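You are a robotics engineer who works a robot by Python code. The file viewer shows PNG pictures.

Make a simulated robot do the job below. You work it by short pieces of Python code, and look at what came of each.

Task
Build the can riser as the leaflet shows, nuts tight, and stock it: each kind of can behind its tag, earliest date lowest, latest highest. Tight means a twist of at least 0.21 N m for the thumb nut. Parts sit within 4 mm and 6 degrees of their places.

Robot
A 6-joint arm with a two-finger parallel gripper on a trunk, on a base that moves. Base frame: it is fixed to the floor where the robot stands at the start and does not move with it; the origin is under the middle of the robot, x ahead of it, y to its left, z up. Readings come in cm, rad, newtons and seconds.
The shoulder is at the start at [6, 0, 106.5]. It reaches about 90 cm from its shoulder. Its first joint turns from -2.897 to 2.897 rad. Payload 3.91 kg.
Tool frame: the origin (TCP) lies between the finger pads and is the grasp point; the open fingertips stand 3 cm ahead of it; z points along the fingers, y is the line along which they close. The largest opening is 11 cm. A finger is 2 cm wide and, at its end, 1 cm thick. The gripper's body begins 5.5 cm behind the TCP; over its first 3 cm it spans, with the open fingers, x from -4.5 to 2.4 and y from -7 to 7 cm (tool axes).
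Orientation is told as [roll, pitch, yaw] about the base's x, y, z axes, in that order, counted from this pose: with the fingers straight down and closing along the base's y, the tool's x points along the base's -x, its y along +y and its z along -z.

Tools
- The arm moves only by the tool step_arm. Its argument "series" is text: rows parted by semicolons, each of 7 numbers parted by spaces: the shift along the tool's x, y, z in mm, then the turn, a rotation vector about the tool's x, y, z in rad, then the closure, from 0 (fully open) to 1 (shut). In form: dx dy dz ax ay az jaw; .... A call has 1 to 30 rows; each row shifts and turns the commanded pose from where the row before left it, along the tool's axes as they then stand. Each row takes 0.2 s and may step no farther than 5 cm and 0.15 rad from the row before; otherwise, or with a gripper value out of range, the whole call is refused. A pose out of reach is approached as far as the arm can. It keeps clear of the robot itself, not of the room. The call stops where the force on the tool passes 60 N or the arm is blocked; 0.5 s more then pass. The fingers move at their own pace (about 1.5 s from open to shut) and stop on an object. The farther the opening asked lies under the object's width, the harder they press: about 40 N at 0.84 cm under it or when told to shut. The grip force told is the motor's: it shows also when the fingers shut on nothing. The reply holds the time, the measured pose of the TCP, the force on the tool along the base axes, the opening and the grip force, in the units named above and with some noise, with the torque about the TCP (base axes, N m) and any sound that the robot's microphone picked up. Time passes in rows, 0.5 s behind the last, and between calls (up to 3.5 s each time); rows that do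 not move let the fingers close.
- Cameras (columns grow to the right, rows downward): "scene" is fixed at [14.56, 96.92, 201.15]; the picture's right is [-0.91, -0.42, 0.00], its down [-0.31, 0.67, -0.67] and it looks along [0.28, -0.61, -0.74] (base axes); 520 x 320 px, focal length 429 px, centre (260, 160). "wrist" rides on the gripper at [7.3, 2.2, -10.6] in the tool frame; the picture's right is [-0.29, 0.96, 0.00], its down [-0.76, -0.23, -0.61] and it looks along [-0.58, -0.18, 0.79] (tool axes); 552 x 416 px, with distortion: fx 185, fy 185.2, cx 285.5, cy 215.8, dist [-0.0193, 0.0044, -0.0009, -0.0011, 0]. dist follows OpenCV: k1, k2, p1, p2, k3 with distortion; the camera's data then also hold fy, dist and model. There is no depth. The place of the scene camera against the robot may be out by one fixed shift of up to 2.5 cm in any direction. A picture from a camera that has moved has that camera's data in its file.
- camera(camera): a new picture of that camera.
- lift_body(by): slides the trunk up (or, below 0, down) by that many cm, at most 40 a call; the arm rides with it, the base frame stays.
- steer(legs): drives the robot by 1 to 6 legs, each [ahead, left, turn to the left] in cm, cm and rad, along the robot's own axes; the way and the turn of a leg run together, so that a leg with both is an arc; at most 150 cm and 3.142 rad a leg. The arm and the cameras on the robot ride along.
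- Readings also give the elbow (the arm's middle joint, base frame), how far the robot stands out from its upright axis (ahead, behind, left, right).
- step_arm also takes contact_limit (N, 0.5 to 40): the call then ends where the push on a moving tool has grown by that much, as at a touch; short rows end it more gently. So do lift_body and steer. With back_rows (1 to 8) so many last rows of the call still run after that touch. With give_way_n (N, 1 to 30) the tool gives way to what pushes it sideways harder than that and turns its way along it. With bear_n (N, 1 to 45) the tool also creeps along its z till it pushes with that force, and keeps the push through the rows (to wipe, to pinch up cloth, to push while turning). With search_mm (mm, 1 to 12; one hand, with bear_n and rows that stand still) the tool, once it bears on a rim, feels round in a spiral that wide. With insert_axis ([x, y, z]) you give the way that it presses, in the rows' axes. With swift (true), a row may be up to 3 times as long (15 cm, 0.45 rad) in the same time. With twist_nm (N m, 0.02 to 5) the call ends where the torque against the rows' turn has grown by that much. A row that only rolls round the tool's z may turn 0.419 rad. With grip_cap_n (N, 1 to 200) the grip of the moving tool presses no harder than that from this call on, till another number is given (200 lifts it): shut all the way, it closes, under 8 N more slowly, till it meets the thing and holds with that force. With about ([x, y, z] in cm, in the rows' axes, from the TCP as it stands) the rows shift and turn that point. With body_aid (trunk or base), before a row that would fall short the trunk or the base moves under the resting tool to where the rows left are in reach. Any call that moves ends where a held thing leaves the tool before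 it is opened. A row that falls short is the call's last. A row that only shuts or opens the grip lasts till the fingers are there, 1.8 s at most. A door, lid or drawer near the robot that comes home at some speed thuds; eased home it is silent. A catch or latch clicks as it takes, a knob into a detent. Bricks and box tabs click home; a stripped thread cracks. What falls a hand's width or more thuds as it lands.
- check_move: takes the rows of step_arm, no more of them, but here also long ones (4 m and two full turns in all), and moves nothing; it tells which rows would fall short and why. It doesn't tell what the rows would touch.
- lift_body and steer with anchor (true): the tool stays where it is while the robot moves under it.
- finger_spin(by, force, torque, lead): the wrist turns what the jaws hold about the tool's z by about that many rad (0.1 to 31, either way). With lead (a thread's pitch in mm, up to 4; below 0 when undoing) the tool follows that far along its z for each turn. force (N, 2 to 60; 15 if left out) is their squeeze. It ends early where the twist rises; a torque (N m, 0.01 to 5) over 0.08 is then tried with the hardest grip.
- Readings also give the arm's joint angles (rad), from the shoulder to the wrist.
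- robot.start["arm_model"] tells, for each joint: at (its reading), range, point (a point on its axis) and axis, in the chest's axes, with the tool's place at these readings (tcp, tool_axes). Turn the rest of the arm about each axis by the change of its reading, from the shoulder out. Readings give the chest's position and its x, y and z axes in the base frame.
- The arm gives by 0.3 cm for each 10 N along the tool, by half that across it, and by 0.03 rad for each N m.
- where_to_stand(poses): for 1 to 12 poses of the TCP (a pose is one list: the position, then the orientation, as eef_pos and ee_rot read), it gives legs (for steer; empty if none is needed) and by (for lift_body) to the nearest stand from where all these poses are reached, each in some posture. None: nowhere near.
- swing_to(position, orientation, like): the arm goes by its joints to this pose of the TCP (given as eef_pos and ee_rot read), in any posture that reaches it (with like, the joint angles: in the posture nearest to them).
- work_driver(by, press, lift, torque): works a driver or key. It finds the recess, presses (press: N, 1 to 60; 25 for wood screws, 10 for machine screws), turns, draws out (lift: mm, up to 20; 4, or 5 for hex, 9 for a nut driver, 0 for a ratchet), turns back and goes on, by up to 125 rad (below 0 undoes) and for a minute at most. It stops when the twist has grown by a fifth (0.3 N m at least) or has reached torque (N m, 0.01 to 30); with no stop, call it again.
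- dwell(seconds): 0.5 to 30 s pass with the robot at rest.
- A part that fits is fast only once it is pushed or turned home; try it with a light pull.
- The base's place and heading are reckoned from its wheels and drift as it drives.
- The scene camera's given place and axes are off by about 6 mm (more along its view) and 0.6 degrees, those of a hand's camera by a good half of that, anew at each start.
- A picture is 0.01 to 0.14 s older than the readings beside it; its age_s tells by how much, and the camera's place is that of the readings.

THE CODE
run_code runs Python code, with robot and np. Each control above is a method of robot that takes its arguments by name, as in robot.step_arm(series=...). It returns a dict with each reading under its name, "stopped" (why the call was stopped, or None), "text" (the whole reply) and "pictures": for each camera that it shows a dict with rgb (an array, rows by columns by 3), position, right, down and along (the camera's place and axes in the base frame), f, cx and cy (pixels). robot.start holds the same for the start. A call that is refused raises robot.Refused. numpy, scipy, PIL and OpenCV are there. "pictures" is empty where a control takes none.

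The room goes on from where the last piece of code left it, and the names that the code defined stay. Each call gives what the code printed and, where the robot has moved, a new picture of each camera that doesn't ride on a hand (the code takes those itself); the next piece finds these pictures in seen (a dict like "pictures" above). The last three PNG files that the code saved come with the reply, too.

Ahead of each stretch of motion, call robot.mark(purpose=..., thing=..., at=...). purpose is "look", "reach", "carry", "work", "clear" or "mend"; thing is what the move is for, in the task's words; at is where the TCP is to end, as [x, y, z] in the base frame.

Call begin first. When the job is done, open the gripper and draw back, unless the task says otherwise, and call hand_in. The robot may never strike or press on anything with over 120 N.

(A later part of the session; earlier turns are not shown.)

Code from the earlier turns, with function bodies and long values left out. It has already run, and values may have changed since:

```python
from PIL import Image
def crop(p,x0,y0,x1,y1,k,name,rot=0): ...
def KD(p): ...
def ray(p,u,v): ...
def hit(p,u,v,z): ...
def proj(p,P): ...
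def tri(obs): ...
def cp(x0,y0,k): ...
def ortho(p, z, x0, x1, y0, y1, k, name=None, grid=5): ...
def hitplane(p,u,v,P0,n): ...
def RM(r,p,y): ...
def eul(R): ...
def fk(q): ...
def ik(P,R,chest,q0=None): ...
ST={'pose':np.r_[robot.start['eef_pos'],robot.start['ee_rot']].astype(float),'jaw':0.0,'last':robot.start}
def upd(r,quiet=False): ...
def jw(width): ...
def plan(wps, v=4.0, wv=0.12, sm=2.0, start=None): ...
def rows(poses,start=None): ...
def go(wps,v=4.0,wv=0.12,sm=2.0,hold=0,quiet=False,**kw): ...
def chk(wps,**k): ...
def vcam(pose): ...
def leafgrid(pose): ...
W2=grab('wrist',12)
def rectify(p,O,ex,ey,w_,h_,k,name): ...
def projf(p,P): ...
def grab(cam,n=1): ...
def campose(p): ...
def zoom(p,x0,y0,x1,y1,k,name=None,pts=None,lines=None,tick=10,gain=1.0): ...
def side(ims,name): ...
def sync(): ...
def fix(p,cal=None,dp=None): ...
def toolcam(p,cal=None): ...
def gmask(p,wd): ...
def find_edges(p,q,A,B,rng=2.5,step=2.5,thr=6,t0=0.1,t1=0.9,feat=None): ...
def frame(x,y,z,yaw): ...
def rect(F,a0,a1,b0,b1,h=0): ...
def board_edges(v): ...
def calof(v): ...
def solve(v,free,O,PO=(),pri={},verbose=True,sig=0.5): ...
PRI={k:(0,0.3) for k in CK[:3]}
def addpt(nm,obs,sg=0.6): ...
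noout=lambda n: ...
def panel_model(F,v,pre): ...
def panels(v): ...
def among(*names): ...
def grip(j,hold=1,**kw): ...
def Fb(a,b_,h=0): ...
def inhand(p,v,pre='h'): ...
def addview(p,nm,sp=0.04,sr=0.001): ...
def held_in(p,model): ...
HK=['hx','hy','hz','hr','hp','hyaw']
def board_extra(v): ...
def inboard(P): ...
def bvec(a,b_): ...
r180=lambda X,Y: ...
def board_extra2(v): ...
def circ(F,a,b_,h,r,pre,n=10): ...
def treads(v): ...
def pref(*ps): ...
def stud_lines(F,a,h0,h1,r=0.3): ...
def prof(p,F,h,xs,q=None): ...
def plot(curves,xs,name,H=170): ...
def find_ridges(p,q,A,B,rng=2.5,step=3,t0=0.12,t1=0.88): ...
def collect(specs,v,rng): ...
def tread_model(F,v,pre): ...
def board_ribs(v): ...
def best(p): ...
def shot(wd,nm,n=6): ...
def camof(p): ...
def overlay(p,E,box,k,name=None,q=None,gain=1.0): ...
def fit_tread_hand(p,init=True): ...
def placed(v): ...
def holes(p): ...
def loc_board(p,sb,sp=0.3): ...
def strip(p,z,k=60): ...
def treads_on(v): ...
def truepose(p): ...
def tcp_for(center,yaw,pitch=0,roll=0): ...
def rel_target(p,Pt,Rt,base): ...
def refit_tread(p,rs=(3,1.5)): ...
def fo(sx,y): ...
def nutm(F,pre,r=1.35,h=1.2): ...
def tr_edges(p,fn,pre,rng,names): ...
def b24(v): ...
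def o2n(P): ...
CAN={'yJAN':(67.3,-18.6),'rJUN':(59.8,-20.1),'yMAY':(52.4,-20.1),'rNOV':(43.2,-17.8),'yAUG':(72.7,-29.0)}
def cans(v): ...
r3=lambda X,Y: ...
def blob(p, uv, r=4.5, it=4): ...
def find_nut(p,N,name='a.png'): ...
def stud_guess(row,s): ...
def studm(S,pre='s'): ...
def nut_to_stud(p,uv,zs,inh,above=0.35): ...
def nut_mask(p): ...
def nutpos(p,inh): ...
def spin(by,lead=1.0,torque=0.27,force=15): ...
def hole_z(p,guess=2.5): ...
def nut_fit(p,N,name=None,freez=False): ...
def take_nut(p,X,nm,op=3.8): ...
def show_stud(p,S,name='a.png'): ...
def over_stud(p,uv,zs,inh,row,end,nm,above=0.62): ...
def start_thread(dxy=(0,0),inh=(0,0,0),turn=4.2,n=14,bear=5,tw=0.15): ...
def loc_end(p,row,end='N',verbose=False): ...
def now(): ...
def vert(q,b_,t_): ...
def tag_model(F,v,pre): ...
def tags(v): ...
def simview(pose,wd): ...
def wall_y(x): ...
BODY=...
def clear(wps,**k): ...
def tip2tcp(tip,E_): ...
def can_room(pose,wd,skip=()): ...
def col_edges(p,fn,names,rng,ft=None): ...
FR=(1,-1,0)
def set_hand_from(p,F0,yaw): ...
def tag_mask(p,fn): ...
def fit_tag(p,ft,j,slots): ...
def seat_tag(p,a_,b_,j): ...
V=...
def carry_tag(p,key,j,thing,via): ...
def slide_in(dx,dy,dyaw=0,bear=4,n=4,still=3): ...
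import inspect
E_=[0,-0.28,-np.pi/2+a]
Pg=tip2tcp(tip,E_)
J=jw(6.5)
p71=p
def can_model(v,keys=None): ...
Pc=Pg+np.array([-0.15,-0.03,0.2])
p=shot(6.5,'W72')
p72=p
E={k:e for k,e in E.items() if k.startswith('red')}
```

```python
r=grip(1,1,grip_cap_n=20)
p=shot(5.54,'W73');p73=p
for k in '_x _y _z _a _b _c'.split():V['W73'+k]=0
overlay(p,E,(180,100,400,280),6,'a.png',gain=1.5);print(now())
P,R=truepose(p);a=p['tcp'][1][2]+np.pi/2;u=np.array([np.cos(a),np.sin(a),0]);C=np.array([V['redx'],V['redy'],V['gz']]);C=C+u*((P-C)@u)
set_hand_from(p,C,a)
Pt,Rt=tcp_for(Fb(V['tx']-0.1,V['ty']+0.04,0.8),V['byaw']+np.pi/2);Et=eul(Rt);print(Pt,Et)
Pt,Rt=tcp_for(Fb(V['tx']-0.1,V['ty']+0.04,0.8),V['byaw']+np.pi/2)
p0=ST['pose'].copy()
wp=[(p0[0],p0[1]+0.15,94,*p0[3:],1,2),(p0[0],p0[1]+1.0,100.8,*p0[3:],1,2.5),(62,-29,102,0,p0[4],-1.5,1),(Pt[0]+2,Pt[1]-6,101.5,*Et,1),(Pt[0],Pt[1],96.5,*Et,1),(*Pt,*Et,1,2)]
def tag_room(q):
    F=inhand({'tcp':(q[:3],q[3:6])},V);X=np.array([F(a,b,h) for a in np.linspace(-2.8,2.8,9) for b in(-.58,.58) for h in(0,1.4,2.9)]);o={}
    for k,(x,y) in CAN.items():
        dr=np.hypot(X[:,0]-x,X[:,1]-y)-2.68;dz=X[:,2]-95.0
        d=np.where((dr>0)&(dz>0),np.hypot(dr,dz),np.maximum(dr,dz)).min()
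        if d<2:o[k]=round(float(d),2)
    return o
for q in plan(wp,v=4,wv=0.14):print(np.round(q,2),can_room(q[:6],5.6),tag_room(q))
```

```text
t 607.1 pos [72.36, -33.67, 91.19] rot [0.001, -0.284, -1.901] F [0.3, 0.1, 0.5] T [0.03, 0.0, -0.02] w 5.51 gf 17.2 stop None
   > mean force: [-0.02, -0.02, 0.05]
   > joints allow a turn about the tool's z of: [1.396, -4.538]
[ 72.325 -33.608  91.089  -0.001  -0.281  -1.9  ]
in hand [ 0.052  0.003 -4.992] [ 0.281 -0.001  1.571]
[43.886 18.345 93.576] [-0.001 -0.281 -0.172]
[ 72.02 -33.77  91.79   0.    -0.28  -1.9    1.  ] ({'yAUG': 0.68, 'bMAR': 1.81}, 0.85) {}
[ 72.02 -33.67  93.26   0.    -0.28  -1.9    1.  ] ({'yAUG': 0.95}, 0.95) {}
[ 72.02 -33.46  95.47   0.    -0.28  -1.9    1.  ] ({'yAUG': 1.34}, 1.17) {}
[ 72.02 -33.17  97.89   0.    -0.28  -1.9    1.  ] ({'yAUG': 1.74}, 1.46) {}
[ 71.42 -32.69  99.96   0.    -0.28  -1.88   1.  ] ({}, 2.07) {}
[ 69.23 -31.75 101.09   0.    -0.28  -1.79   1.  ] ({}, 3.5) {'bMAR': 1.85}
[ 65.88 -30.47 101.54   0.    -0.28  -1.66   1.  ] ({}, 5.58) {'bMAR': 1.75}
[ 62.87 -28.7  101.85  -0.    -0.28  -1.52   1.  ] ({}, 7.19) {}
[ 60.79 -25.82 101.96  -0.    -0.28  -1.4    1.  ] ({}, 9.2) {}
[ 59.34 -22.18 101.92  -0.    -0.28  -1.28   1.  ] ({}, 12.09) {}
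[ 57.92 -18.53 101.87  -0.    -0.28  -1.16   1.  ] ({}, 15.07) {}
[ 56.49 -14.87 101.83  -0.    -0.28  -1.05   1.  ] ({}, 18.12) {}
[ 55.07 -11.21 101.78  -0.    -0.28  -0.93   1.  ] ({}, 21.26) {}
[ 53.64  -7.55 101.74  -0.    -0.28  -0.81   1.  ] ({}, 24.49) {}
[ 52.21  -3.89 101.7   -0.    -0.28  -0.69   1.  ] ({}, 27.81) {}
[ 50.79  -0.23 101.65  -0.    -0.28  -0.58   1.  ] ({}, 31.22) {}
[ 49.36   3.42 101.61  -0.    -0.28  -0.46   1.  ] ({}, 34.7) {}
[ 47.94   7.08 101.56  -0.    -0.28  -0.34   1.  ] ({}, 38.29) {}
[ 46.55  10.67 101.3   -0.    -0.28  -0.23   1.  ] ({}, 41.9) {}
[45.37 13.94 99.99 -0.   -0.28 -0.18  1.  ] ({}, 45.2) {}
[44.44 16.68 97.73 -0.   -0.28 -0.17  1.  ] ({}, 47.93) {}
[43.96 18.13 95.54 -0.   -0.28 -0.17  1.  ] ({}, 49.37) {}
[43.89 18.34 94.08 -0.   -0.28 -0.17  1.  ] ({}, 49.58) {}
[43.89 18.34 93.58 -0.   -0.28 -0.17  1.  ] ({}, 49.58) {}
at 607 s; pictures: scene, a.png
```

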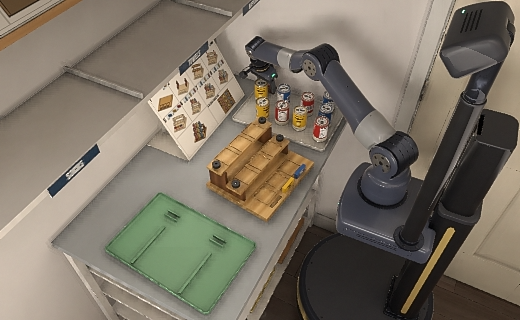

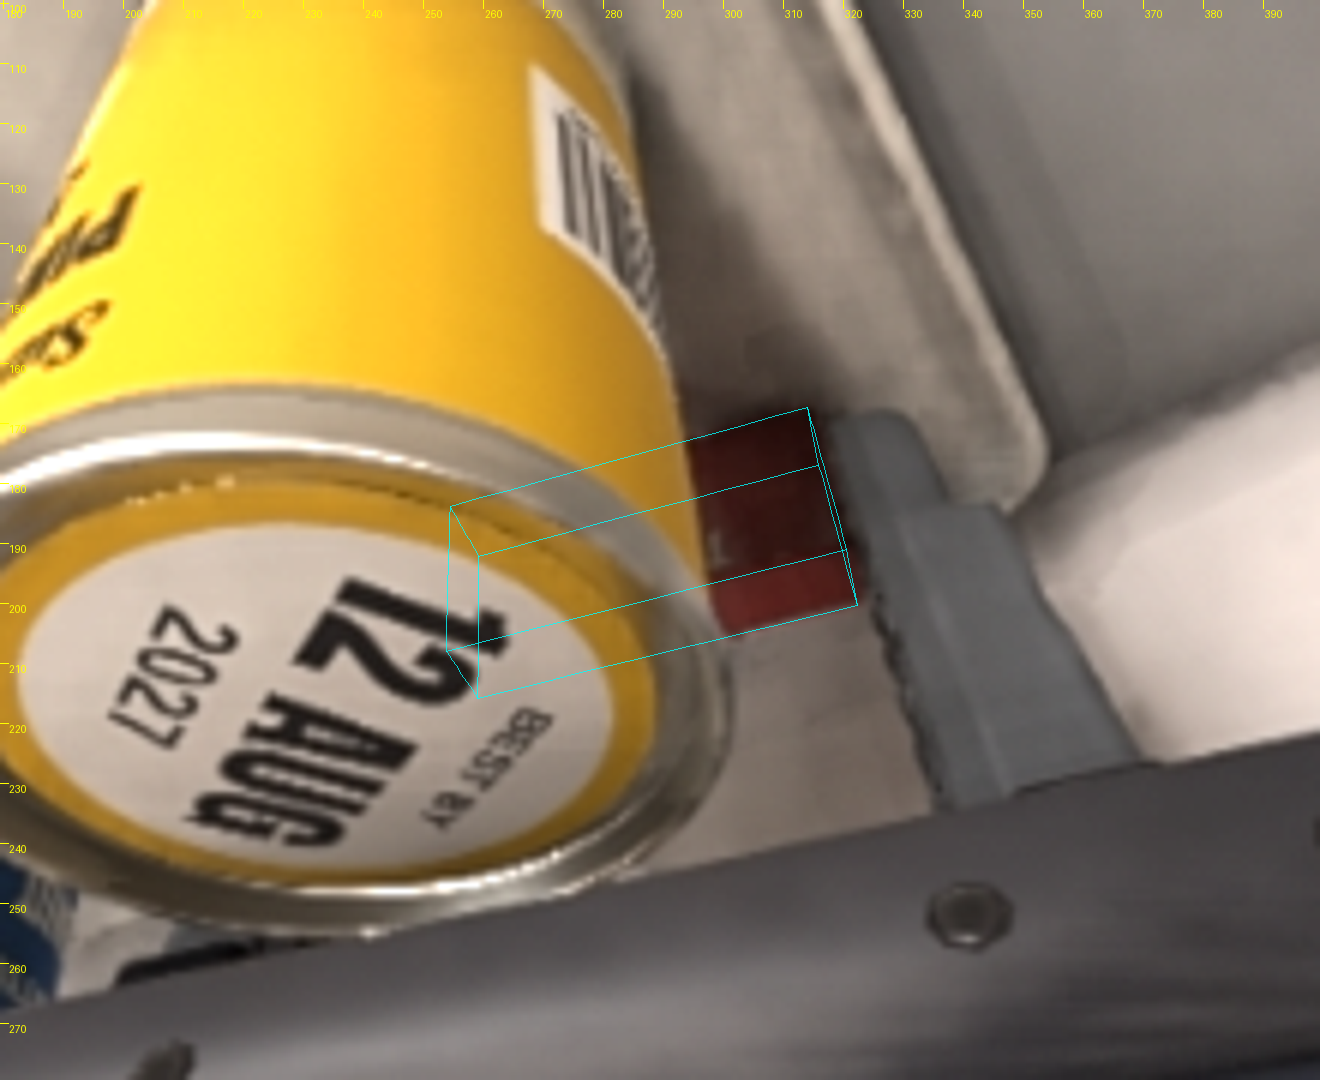

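```python
chk(wp)
robot.mark(purpose='carry',thing='red tag',at=list(Pt-[0,0,1.6]))
go(wp,v=4,wv=0.14)
p=shot(5.52,'W74');p74=p
for k in '_x _y _z _a _b _c'.split():V['W74'+k]=V['W68'+k]
h=held_in(p,tag_model);E=h(V);E.update(board_edges(V));E.update(board_ribs(V))
overlay(p,E,(160,90,460,260),5,'b.png',gain=1.2)
crop(p,160,90,460,260,5,'c.png')
```

```text
25 every row is in reach
t 613.0 pos [43.85, 18.35, 93.43] rot [0.004, -0.278, -0.171] F [-0.7, 0.1, -0.2] T [0.0, 0.02, -0.01] w 5.51 gf 20.0 stop None
   > joints allow a turn about the tool's z of: [1.745, -4.189]
at 613 s; pictures: scene, b.png, c.png
```

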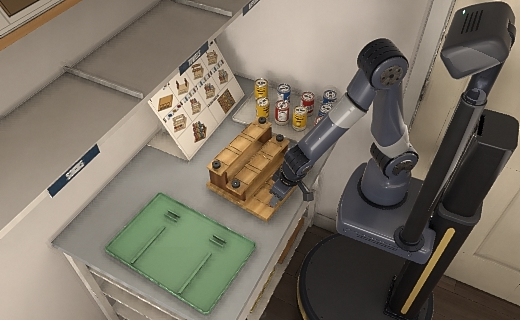

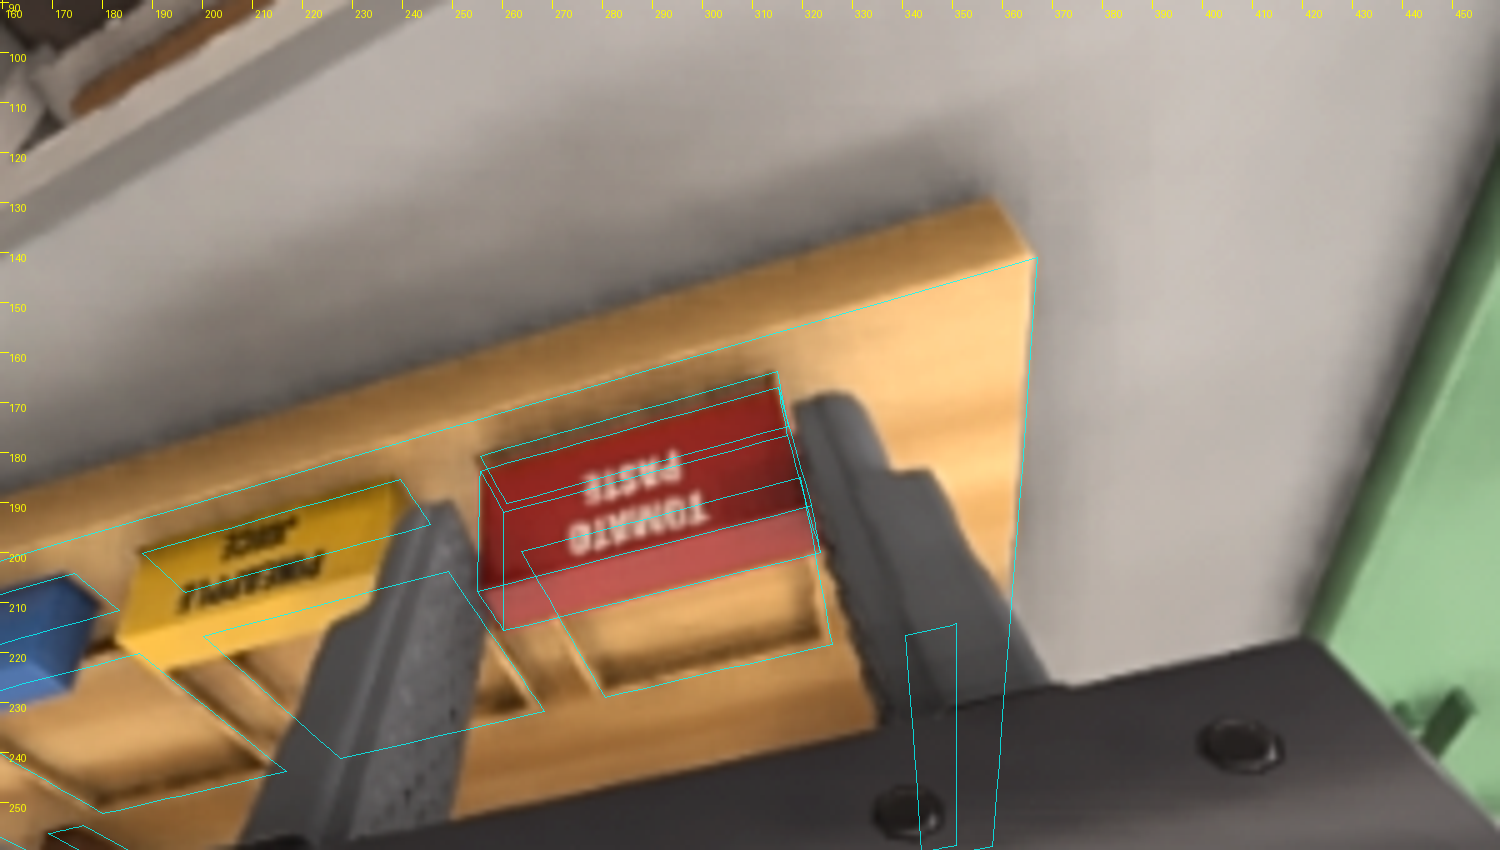

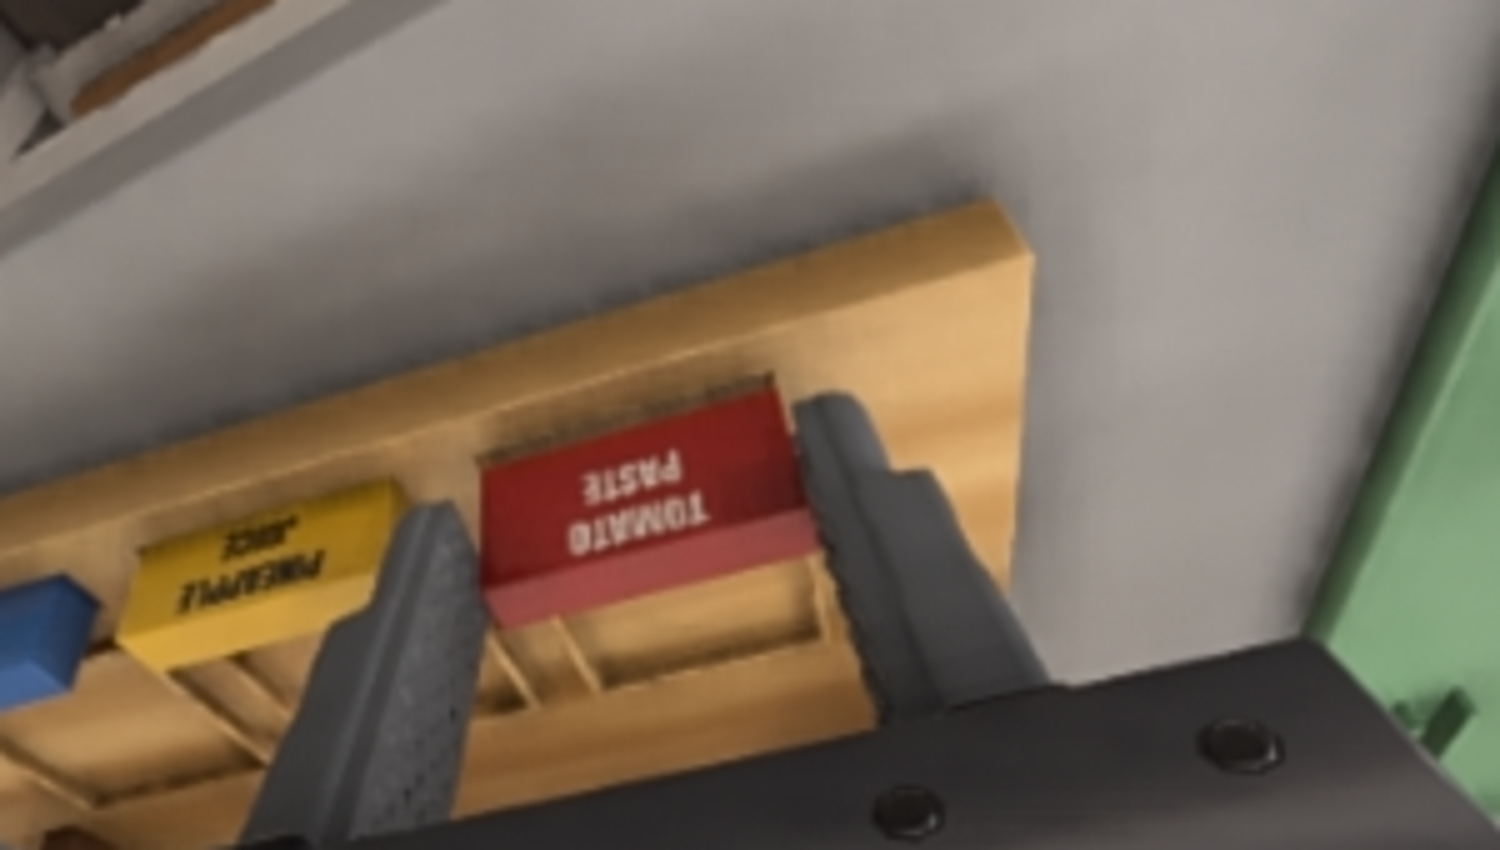

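```python
H0={k:V[k] for k in HK}
F=held_in(p,lambda F,v,pre:F)(V);print('before',inboard(F(-2.75,0,0)),inboard(F(2.75,0,0)))
a_,b_=fit_tag(p,FR,1,'out tag0_3 tag-1_3')
print(H0,V['tw'],V['tl'],V['gt'],V['gl'])
```

```text
before [-15.912   4.644   0.588] [-15.921  10.144   0.618]
W74_x=0.0774(0.034)  W74_y=-0.009706(0.029)  W74_z=-0.01829(0.034)  W74_a=0.0003361(0.0016)  W74_b=-1.872e-05(0.002)  W74_c=0.0007669(0.0022)
rms 0.5262599519657755 121
hx=0.0477(0.041)  hy=0.04216(0.035)  hz=-5.017(0.072)  hr=0.2917(0.014)  hp=0.0003209(0.0093)  hyaw=1.573(0.0078)
rms 0.10229021637261235 124
bottom ends [-15.755   4.775   0.5  ] [-15.776  10.275   0.525] top [-15.72    7.512   3.362] want -15.672107699138794 7.398718571112389
{'hx': np.float64(0.051517372275473754), 'hy': np.float64(0.002508800150089956), 'hz': np.float64(-4.991653468757101), 'hr': np.float64(0.28100297012369346), 'hp': np.float64(-0.0005025989793856489), 'hyaw': np.float64(1.5707963267948966)} 0.6682226092496858 2.8719529643497017 0.5746506964668661 2.7957775127825673
at 613 s; pictures: a.png
```

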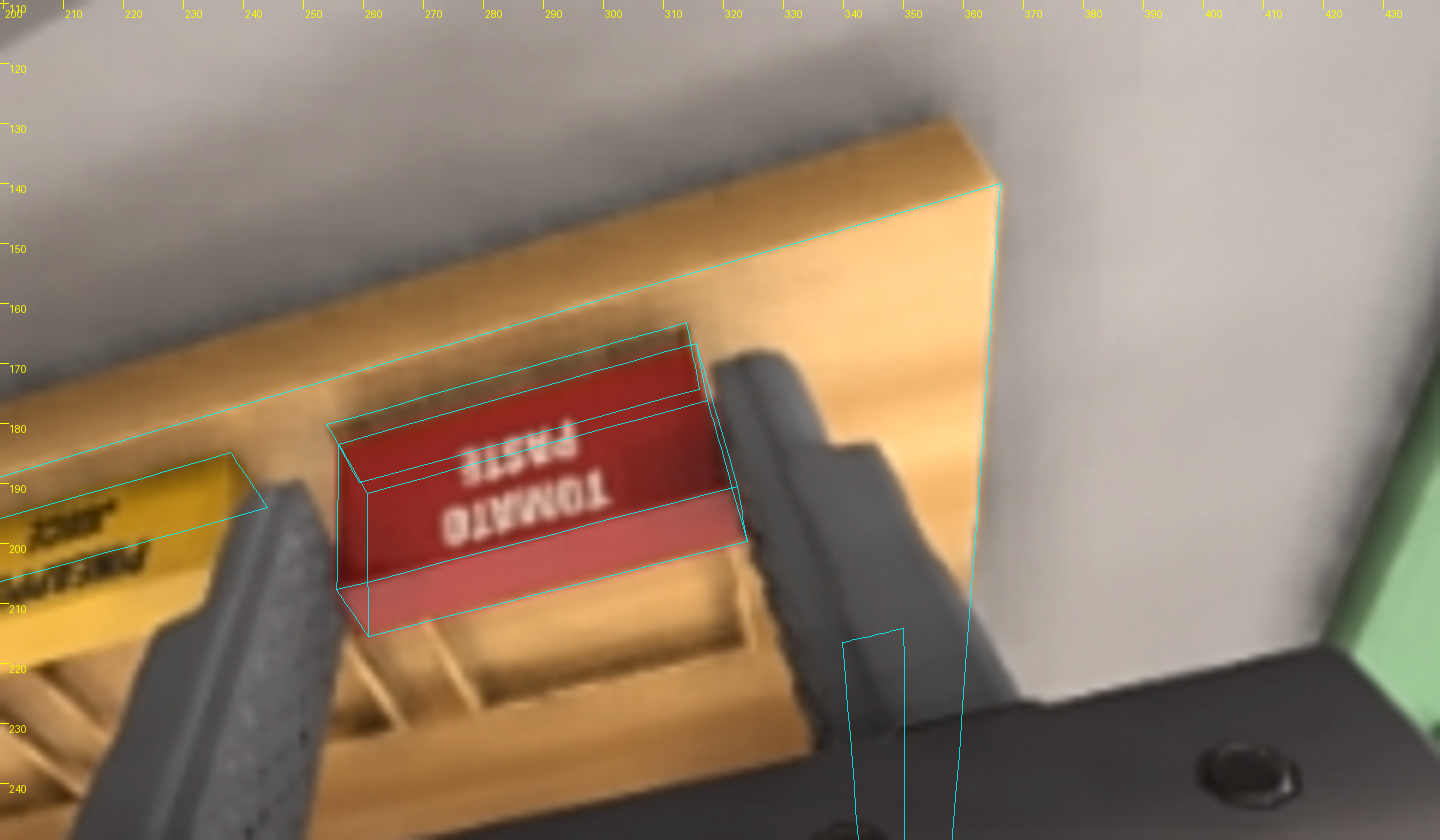

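```python
robot.mark(purpose='carry',thing='red tag',at=list(Pt-[0,0,1.6]))
c_=(a_+b_)/2;p0=ST['pose'].copy();P=p0[:3]+bvec(0.05,-0.10);z0=now()[2];e_=p0[3:].copy();e_[2]-=0.002
r=go([(P[0],P[1],P[2]-c_[2]+0.25,*e_,1,0.25),(P[0],P[1],P[2]-c_[2]-1.3,*e_,1,0.3)],sm=1,contact_limit=6)
print('depth',z0-now()[2]-c_[2])
p=shot(5.52,'W75');p75=p
for k in '_x _y _z _a _b _c'.split():V['W75'+k]=V['W74'+k]
a_,b_=fit_tag(p,FR,1,'out tag0_3 tag-1_3')
crop(p,200,110,400,250,6,'c.png')
```

```text
t 614.9 pos [43.93, 18.2, 92.28] rot [0.004, -0.278, -0.171] F [-0.9, -0.8, 1.3] T [0.01, 0.03, 0.02] w 5.51 gf 19.0 stop stopped in row 7: the force on the tool changed by as much as was asked; the commanded pose now lies on the row's line, as far along as the tool got
   > joints allow a turn about the tool's z of: [1.745, -4.189]
   > stopped in row 7: the force on the tool changed by as much as was asked; the commanded pose now lies on the row's line, as far along as the tool got
depth 0.7179924655430341
W75_x=0.03423(0.041)  W75_y=-0.02934(0.028)  W75_z=0.04339(0.033)  W75_a=0.0008712(0.0017)  W75_b=-4.444e-05(0.002)  W75_c=-0.0008239(0.0024)
rms 0.5369466908493138 90
hx=0.05912(0.064)  hy=0.0694(0.037)  hz=-5.043(0.073)  hr=0.2926(0.02)  hp=0.0008074(0.0093)  hyaw=1.574(0.0083)
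rms 0.11102410319278212 87
bottom ends [-15.636   4.664  -0.69 ] [-15.655  10.164  -0.67 ] top [-15.595   7.403   2.17 ] want -15.672107699138794 7.398718571112389
at 615 s; pictures: scene, a.png, c.png
```

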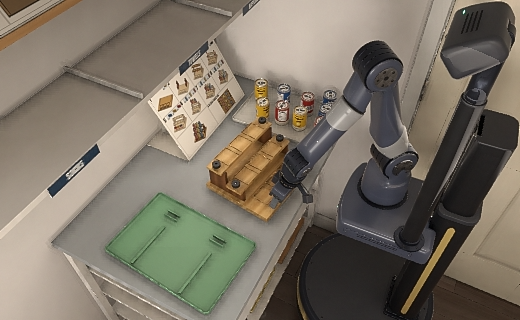

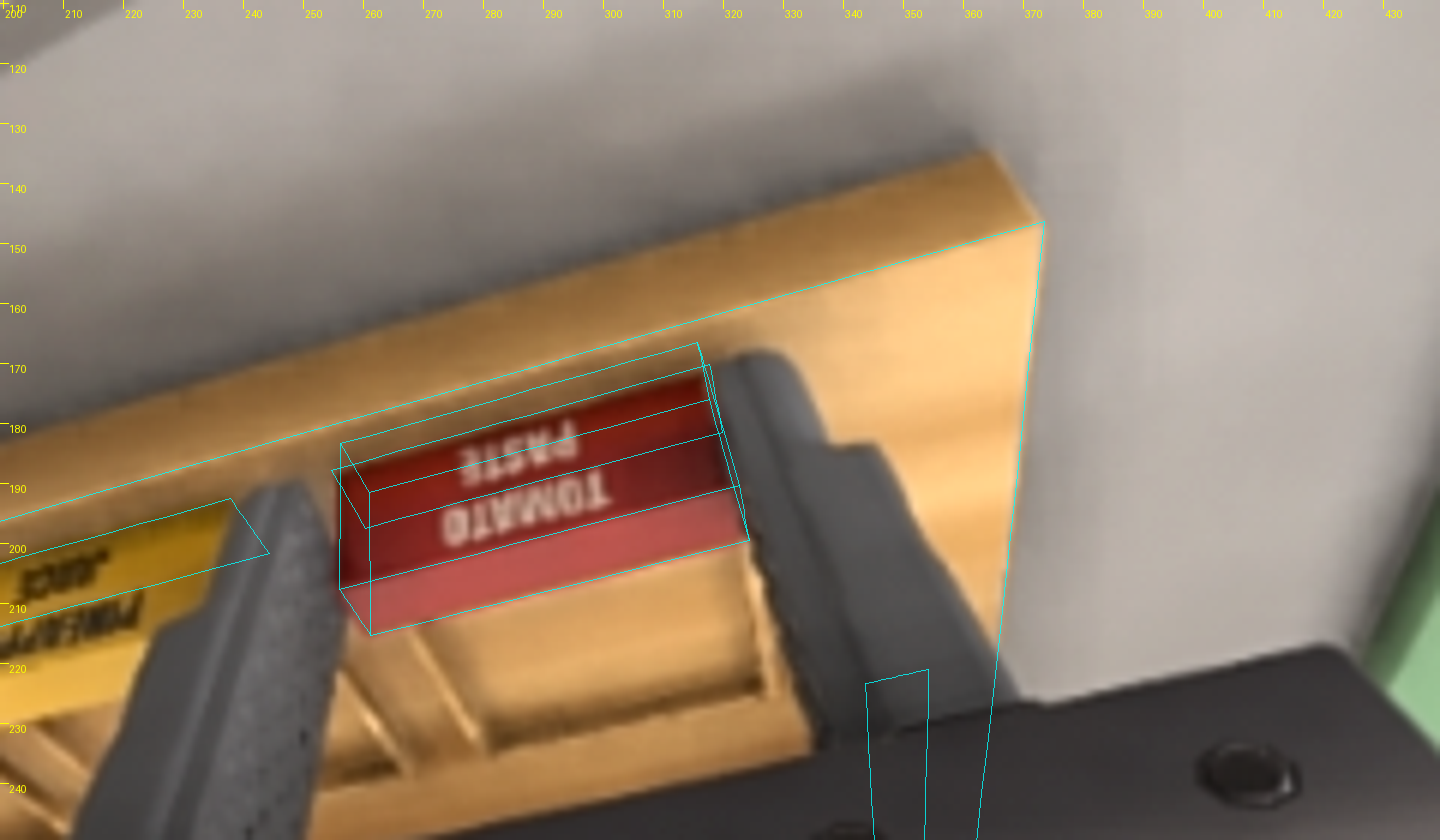

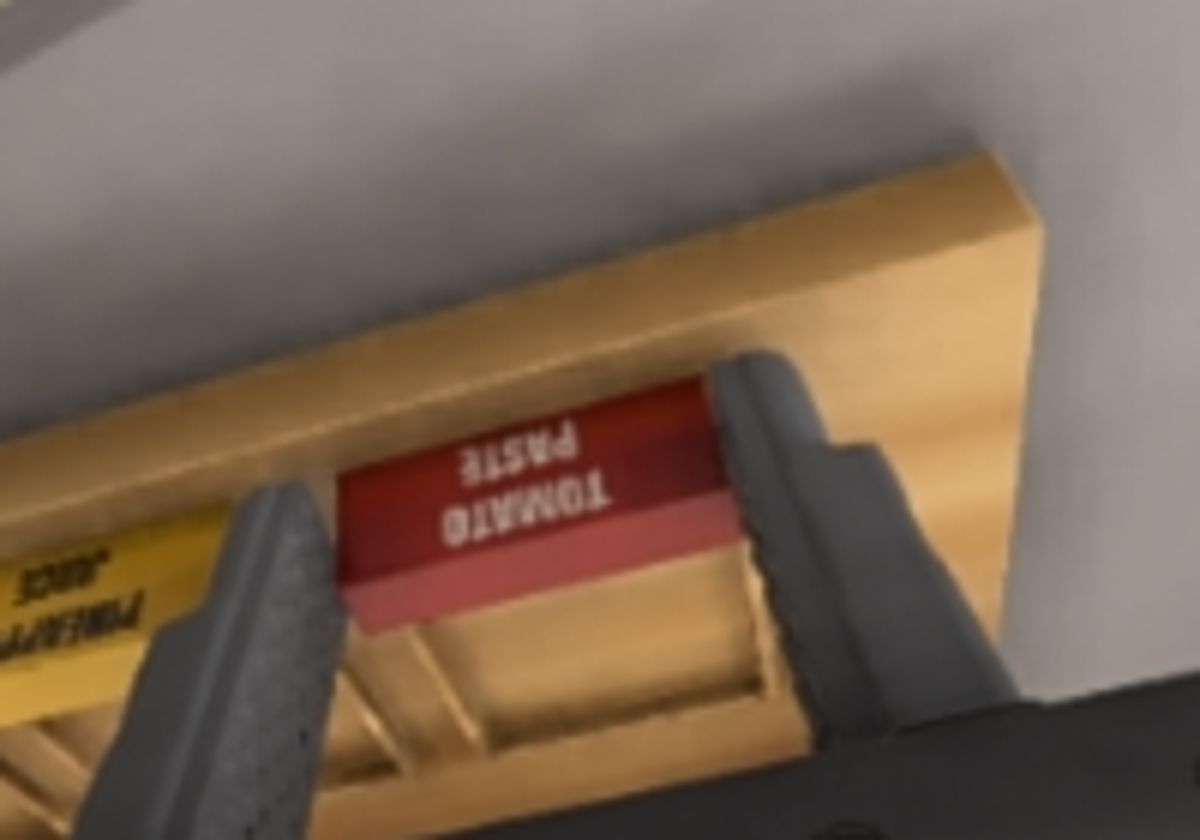

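```python
import os,glob
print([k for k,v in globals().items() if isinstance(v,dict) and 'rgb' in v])
print(sorted(glob.glob('*.png')))
print(BODY.shape,BODY.min(0),BODY.max(0));print(np.round(BODY,1))
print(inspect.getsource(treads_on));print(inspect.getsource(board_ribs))
print({k:round(float(v),3) for k,v in V.items() if not k.startswith(('W','_')) and np.isscalar(v)})
```

```text
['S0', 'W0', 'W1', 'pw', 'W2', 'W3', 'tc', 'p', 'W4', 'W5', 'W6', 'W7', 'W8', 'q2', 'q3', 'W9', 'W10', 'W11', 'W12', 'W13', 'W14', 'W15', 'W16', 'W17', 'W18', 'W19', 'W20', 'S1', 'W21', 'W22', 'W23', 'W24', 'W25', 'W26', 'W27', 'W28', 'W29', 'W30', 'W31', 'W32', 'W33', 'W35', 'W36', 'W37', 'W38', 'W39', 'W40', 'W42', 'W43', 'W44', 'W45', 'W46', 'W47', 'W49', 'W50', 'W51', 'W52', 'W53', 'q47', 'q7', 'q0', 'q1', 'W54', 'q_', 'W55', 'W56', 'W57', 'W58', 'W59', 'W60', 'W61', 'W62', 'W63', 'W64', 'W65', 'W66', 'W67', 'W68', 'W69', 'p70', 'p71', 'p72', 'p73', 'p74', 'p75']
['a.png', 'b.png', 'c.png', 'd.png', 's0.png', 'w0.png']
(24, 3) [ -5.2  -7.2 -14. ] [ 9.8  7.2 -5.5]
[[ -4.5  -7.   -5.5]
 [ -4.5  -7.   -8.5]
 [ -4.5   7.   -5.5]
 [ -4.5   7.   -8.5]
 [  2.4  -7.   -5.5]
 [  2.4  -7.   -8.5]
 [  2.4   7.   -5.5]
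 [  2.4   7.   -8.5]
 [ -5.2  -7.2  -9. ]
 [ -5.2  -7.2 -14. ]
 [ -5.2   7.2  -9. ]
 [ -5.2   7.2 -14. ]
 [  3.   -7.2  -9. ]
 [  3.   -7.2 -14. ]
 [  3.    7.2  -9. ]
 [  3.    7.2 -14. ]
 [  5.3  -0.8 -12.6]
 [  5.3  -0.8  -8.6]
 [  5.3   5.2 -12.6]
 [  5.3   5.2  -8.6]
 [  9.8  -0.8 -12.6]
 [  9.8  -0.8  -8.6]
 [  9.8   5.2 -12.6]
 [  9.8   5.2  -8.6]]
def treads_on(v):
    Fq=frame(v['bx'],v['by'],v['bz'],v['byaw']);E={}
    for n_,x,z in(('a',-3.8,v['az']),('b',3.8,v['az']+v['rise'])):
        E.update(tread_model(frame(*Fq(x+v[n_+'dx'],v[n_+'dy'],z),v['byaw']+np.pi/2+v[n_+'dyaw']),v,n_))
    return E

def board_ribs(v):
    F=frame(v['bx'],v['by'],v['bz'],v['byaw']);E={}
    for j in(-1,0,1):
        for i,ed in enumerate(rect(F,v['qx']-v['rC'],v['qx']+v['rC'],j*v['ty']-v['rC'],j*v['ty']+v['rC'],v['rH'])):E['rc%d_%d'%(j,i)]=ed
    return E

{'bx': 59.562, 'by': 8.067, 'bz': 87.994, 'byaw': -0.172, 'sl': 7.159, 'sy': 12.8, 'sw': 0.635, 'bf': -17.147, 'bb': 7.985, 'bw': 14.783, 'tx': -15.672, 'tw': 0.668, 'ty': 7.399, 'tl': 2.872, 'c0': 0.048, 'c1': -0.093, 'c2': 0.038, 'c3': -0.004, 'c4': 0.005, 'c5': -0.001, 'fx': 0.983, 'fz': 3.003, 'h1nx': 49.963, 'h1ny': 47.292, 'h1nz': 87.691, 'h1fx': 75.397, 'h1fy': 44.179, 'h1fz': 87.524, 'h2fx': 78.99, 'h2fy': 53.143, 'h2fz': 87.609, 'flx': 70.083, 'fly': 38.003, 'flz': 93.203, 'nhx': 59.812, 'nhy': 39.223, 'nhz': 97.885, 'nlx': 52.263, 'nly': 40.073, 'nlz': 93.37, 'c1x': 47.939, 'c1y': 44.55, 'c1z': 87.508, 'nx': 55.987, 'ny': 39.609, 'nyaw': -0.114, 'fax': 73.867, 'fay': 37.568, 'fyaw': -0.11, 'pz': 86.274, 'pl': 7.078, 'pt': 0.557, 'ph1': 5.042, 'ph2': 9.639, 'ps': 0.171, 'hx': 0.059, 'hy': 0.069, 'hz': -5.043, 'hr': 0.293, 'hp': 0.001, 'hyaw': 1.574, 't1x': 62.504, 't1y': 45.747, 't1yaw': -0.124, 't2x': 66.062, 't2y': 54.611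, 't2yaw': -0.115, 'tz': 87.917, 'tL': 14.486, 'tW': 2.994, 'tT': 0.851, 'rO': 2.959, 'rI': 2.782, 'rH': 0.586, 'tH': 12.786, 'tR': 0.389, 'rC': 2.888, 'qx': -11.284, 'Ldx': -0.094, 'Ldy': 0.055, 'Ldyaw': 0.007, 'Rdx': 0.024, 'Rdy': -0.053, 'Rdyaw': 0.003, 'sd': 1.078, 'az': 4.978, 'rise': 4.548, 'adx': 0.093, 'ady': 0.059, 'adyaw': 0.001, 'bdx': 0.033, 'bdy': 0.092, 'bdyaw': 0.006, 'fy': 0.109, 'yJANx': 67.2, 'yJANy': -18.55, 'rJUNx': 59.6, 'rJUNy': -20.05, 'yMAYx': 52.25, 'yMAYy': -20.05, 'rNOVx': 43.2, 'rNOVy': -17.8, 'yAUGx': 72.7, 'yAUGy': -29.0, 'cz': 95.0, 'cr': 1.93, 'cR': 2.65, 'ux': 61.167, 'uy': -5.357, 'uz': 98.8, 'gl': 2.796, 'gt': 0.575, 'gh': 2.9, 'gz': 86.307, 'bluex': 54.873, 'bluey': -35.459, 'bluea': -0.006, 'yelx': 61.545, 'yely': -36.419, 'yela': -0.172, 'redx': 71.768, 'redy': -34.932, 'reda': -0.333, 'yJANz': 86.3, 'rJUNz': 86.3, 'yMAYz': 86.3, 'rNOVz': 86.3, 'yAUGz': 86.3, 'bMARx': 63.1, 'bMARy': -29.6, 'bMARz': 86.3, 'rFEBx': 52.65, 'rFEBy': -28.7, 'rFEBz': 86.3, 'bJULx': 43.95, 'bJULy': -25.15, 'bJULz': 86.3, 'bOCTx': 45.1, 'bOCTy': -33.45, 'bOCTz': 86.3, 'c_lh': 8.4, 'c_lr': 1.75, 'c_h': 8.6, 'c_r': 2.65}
at 615 s; pictures: none, as the robot has not moved
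```

```python
L=np.array([86.,-2,100]);res=[]
for k,v in list(globals().items()):
    if isinstance(v,dict) and 'rgb' in v and k.startswith('W'):
        try:
            uv=projf(v,L)[0];d=np.linalg.norm(v['position']-L);res.append((round(d,1),k,np.round(uv)))
        except Exception as e:pass
for r_ in sorted(res,key=lambda r:r[0])[:25]:print(r_)
s=grab('scene',8);crop(s,140,30,260,170,9,'a.png')
```

```text
(np.float64(21.5), 'W30', array([-10., -10.]))
(np.float64(24.3), 'W40', array([227., 407.]))
(np.float64(25.9), 'W37', array([-10., -10.]))
(np.float64(25.9), 'W38', array([-10., -10.]))
(np.float64(26.8), 'W47', array([455., 395.]))
(np.float64(28.1), 'W22', array([-61., 230.]))
(np.float64(28.6), 'W2', array([320.,  99.]))
(np.float64(28.6), 'W21', array([-32., 216.]))
(np.float64(28.8), 'W20', array([-26., 219.]))
(np.float64(29.4), 'W19', array([ -1., 204.]))
(np.float64(30.6), 'W32', array([523., 253.]))
(np.float64(31.0), 'W43', array([-10., -10.]))
(np.float64(31.1), 'W63', array([-10., -10.]))
(np.float64(31.2), 'W62', array([-10., -10.]))
(np.float64(32.1), 'W45', array([-10., -10.]))
(np.float64(32.3), 'W42', array([-10., -10.]))
(np.float64(32.3), 'W46', array([-10., -10.]))
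(np.float64(32.4), 'W44', array([-10., -10.]))
(np.float64(32.5), 'W28', array([117., 282.]))
(np.float64(32.5), 'W29', array([116., 282.]))
(np.float64(33.4), 'W23', array([ 18., 194.]))
(np.float64(33.6), 'W39', array([-10., -10.]))
(np.float64(34.2), 'W8', array([399., 383.]))
(np.float64(34.2), 'W17', array([-10., -10.]))
(np.float64(34.2), 'W27', array([131., 260.]))
at 615 s; pictures: a.png
```

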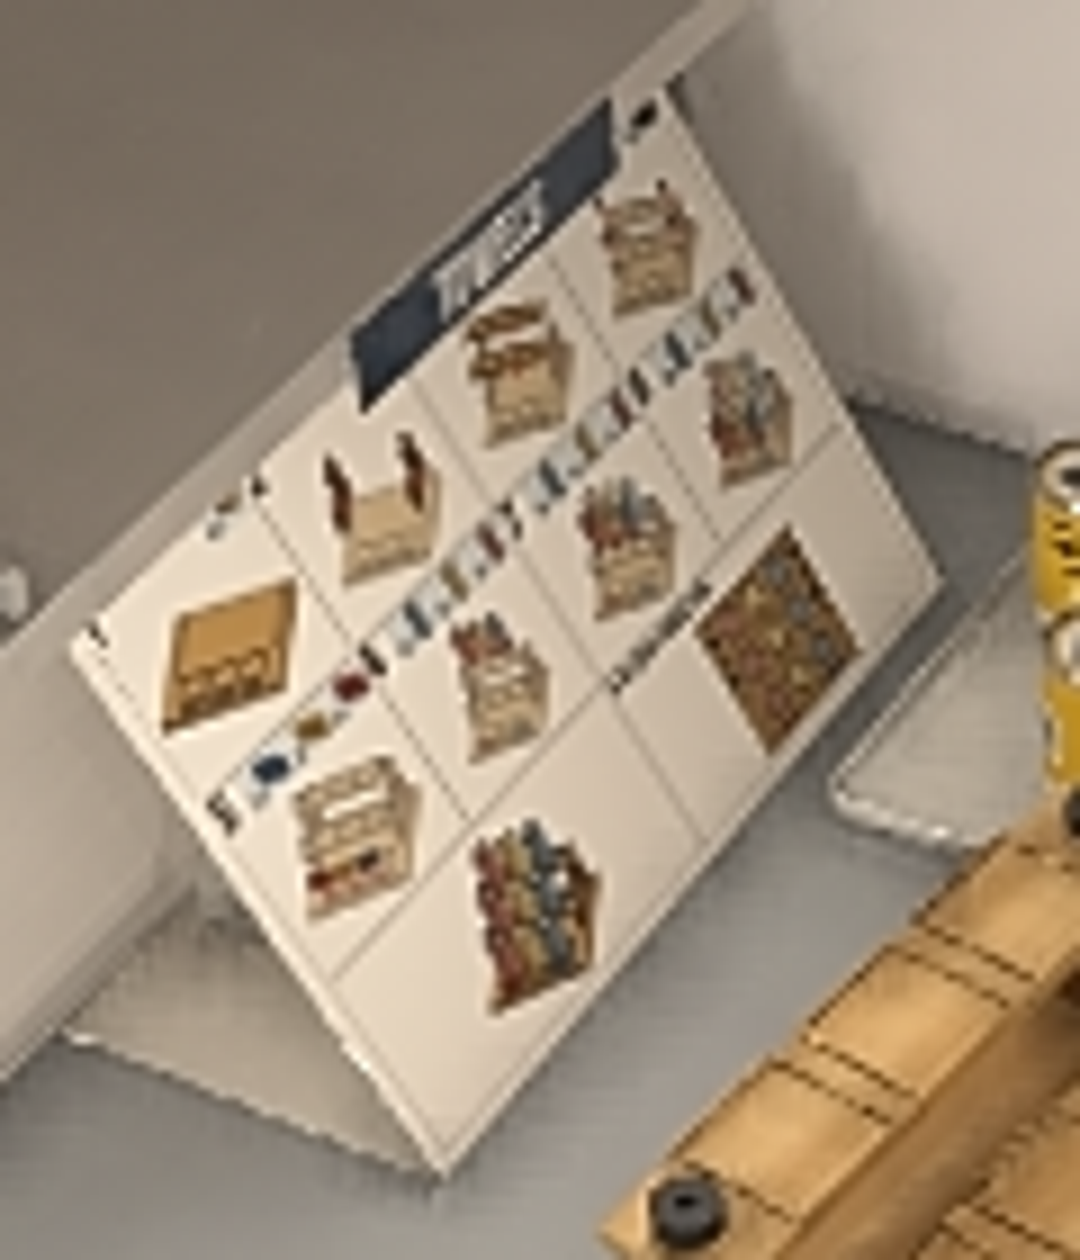

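```python
crop(W2,170,0,480,230,5,'a.png',rot=2) if False else None
im=Image.fromarray(np.clip(W2['rgbf'],0,255).astype(np.uint8)).crop((150,0,500,240)).resize((1750,1200),Image.LANCZOS).rotate(180);im.save('a.png')
```

```text
at 615 s; pictures: a.png
```

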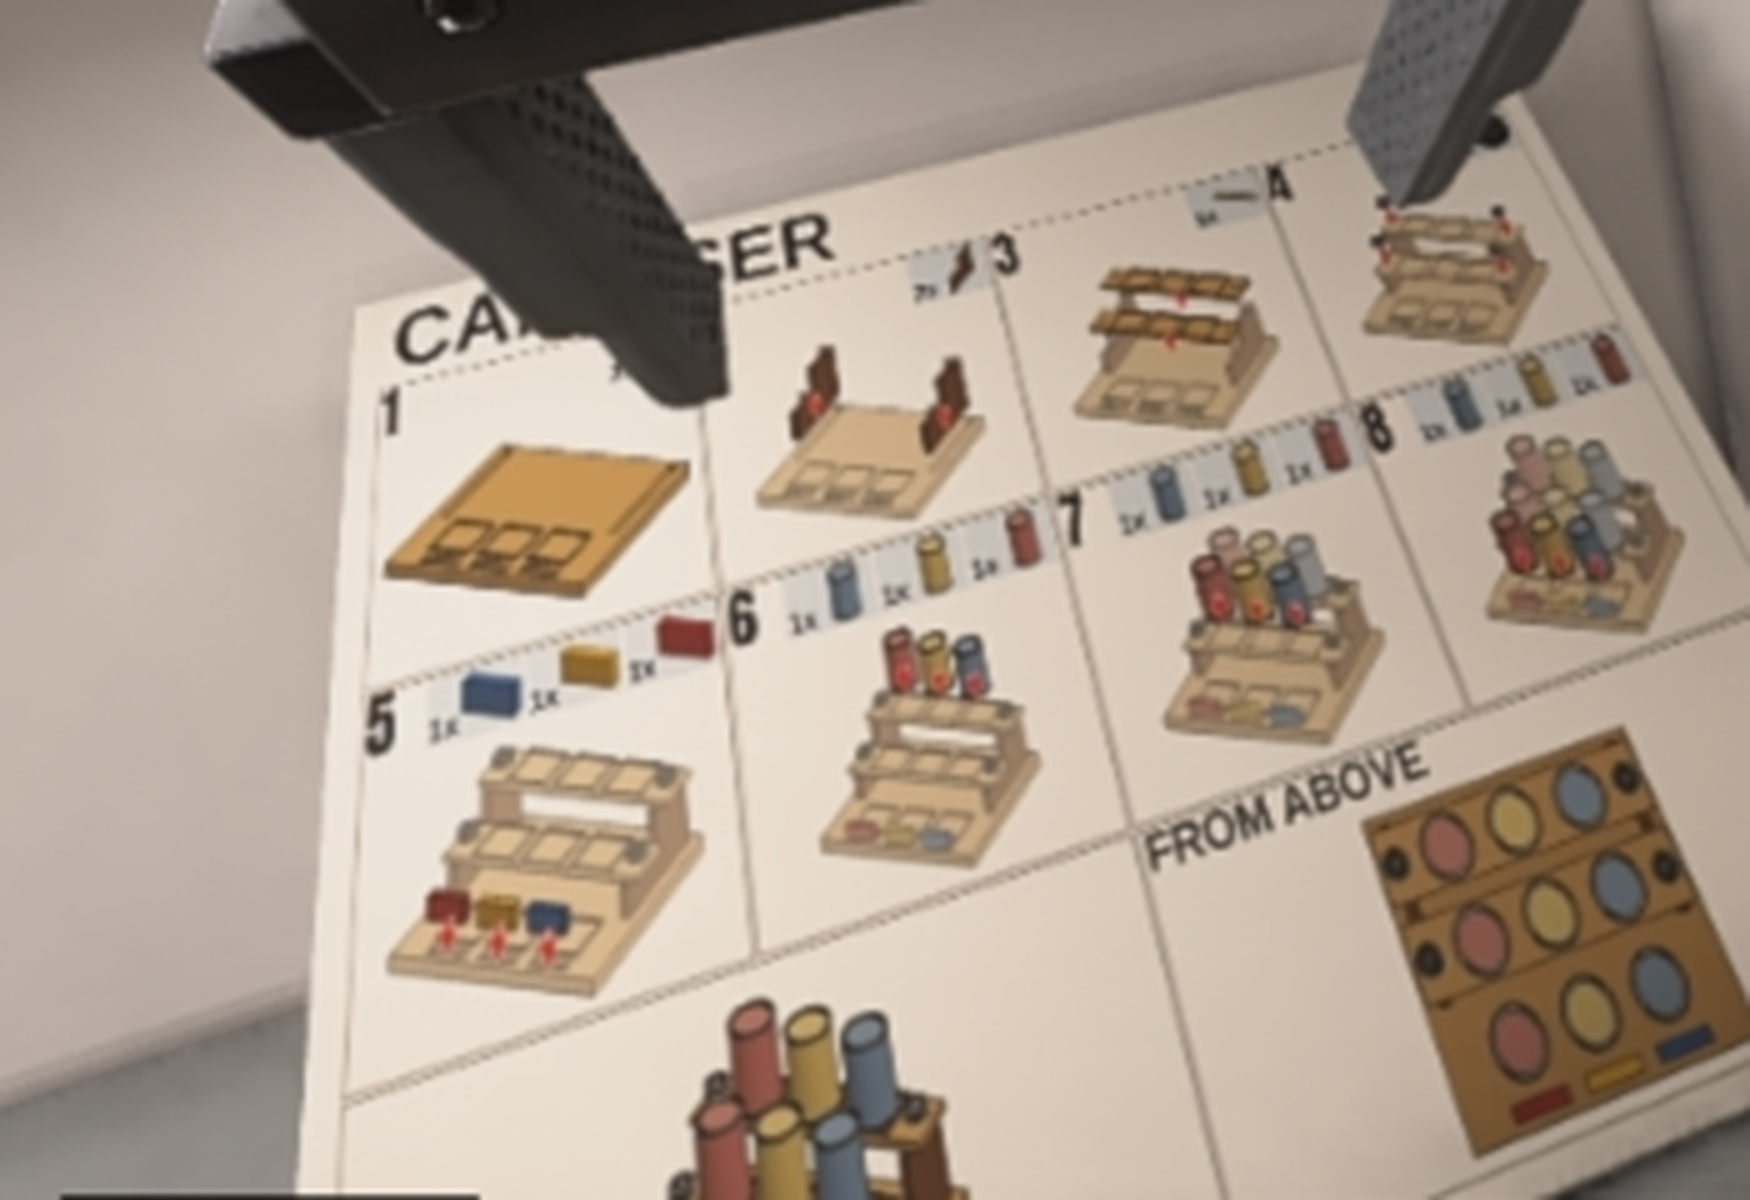

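```python
V.update(c_lr=1.93)
def canfn(key):
    def fn(v):return can_model(v,[key])
    return fn
def lab_edges(p,fn,pre,rng,skip=()):
    q=camof(p);E=fn(V);O=[]
    for nm,(A,B) in E.items():
        if nm.startswith(pre+'lab'):
            s=find_edges(p,q,A,B,rng,step=2,t0=0,t1=1,feat=FEAT[pre[0] if pre[0] in 'ryb' else CUR[0]],thr=10)
            if len(s):O.append((p,fn,nm,s))
    return O
FEAT={'y':(0,0,1.),'r':(0,.7,.7),'b':(1.,0,0)}
fa=canfn('yAUG')
for k in ('yAUGx','yAUGy'):PRI[k]=(V[k],0.3)
for rng in(3,1.5):
    O=sum([lab_edges(q,fa,'yAUG',rng) for q in(p71,p72,p73)],[])
    V.update(solve(V,['yAUGx','yAUGy','c_lh','c_lr']+p71['ks']+p72['ks']+p73['ks'],O,(),PRI,verbose=rng<2))
overlay(p73,can_model(V,['yAUG']),(140,60,320,270),5,'a.png');overlay(p71,can_model(V,['yAUG']),(190,40,310,180),8,'b.png')
```

```text
yAUGx=72.67(0.067)  yAUGy=-28.89(0.06)  c_lh=8.408(0.082)  c_lr=1.887(0.021)  W71_x=0.04845(0.043)  W71_y=0.005105(0.041)  W71_z=0.001228(0.059)  W71_a=-5.043e-05(0.0015)  W71_b=-0.0001224(0.0015)  W71_c=-9.598e-05(0.0015)  W72_x=-0.007902(0.042)  W72_y=0.03172(0.042)  W72_z=-0.004392(0.043)  W72_a=-0.0003027(0.0015)  W72_b=-0.0003234(0.0015)  W72_c=2.364e-05(0.0015)  W73_x=-0.0326(0.043)  W73_y=-0.04755(0.042)  W73_z=0.003157(0.043)  W73_a=1.931e-05(0.0014)  W73_b=-0.0004144(0.0015)  W73_c=0.000112(0.0015)
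rms 0.28374769029350155 170
at 615 s; pictures: a.png, b.png
```

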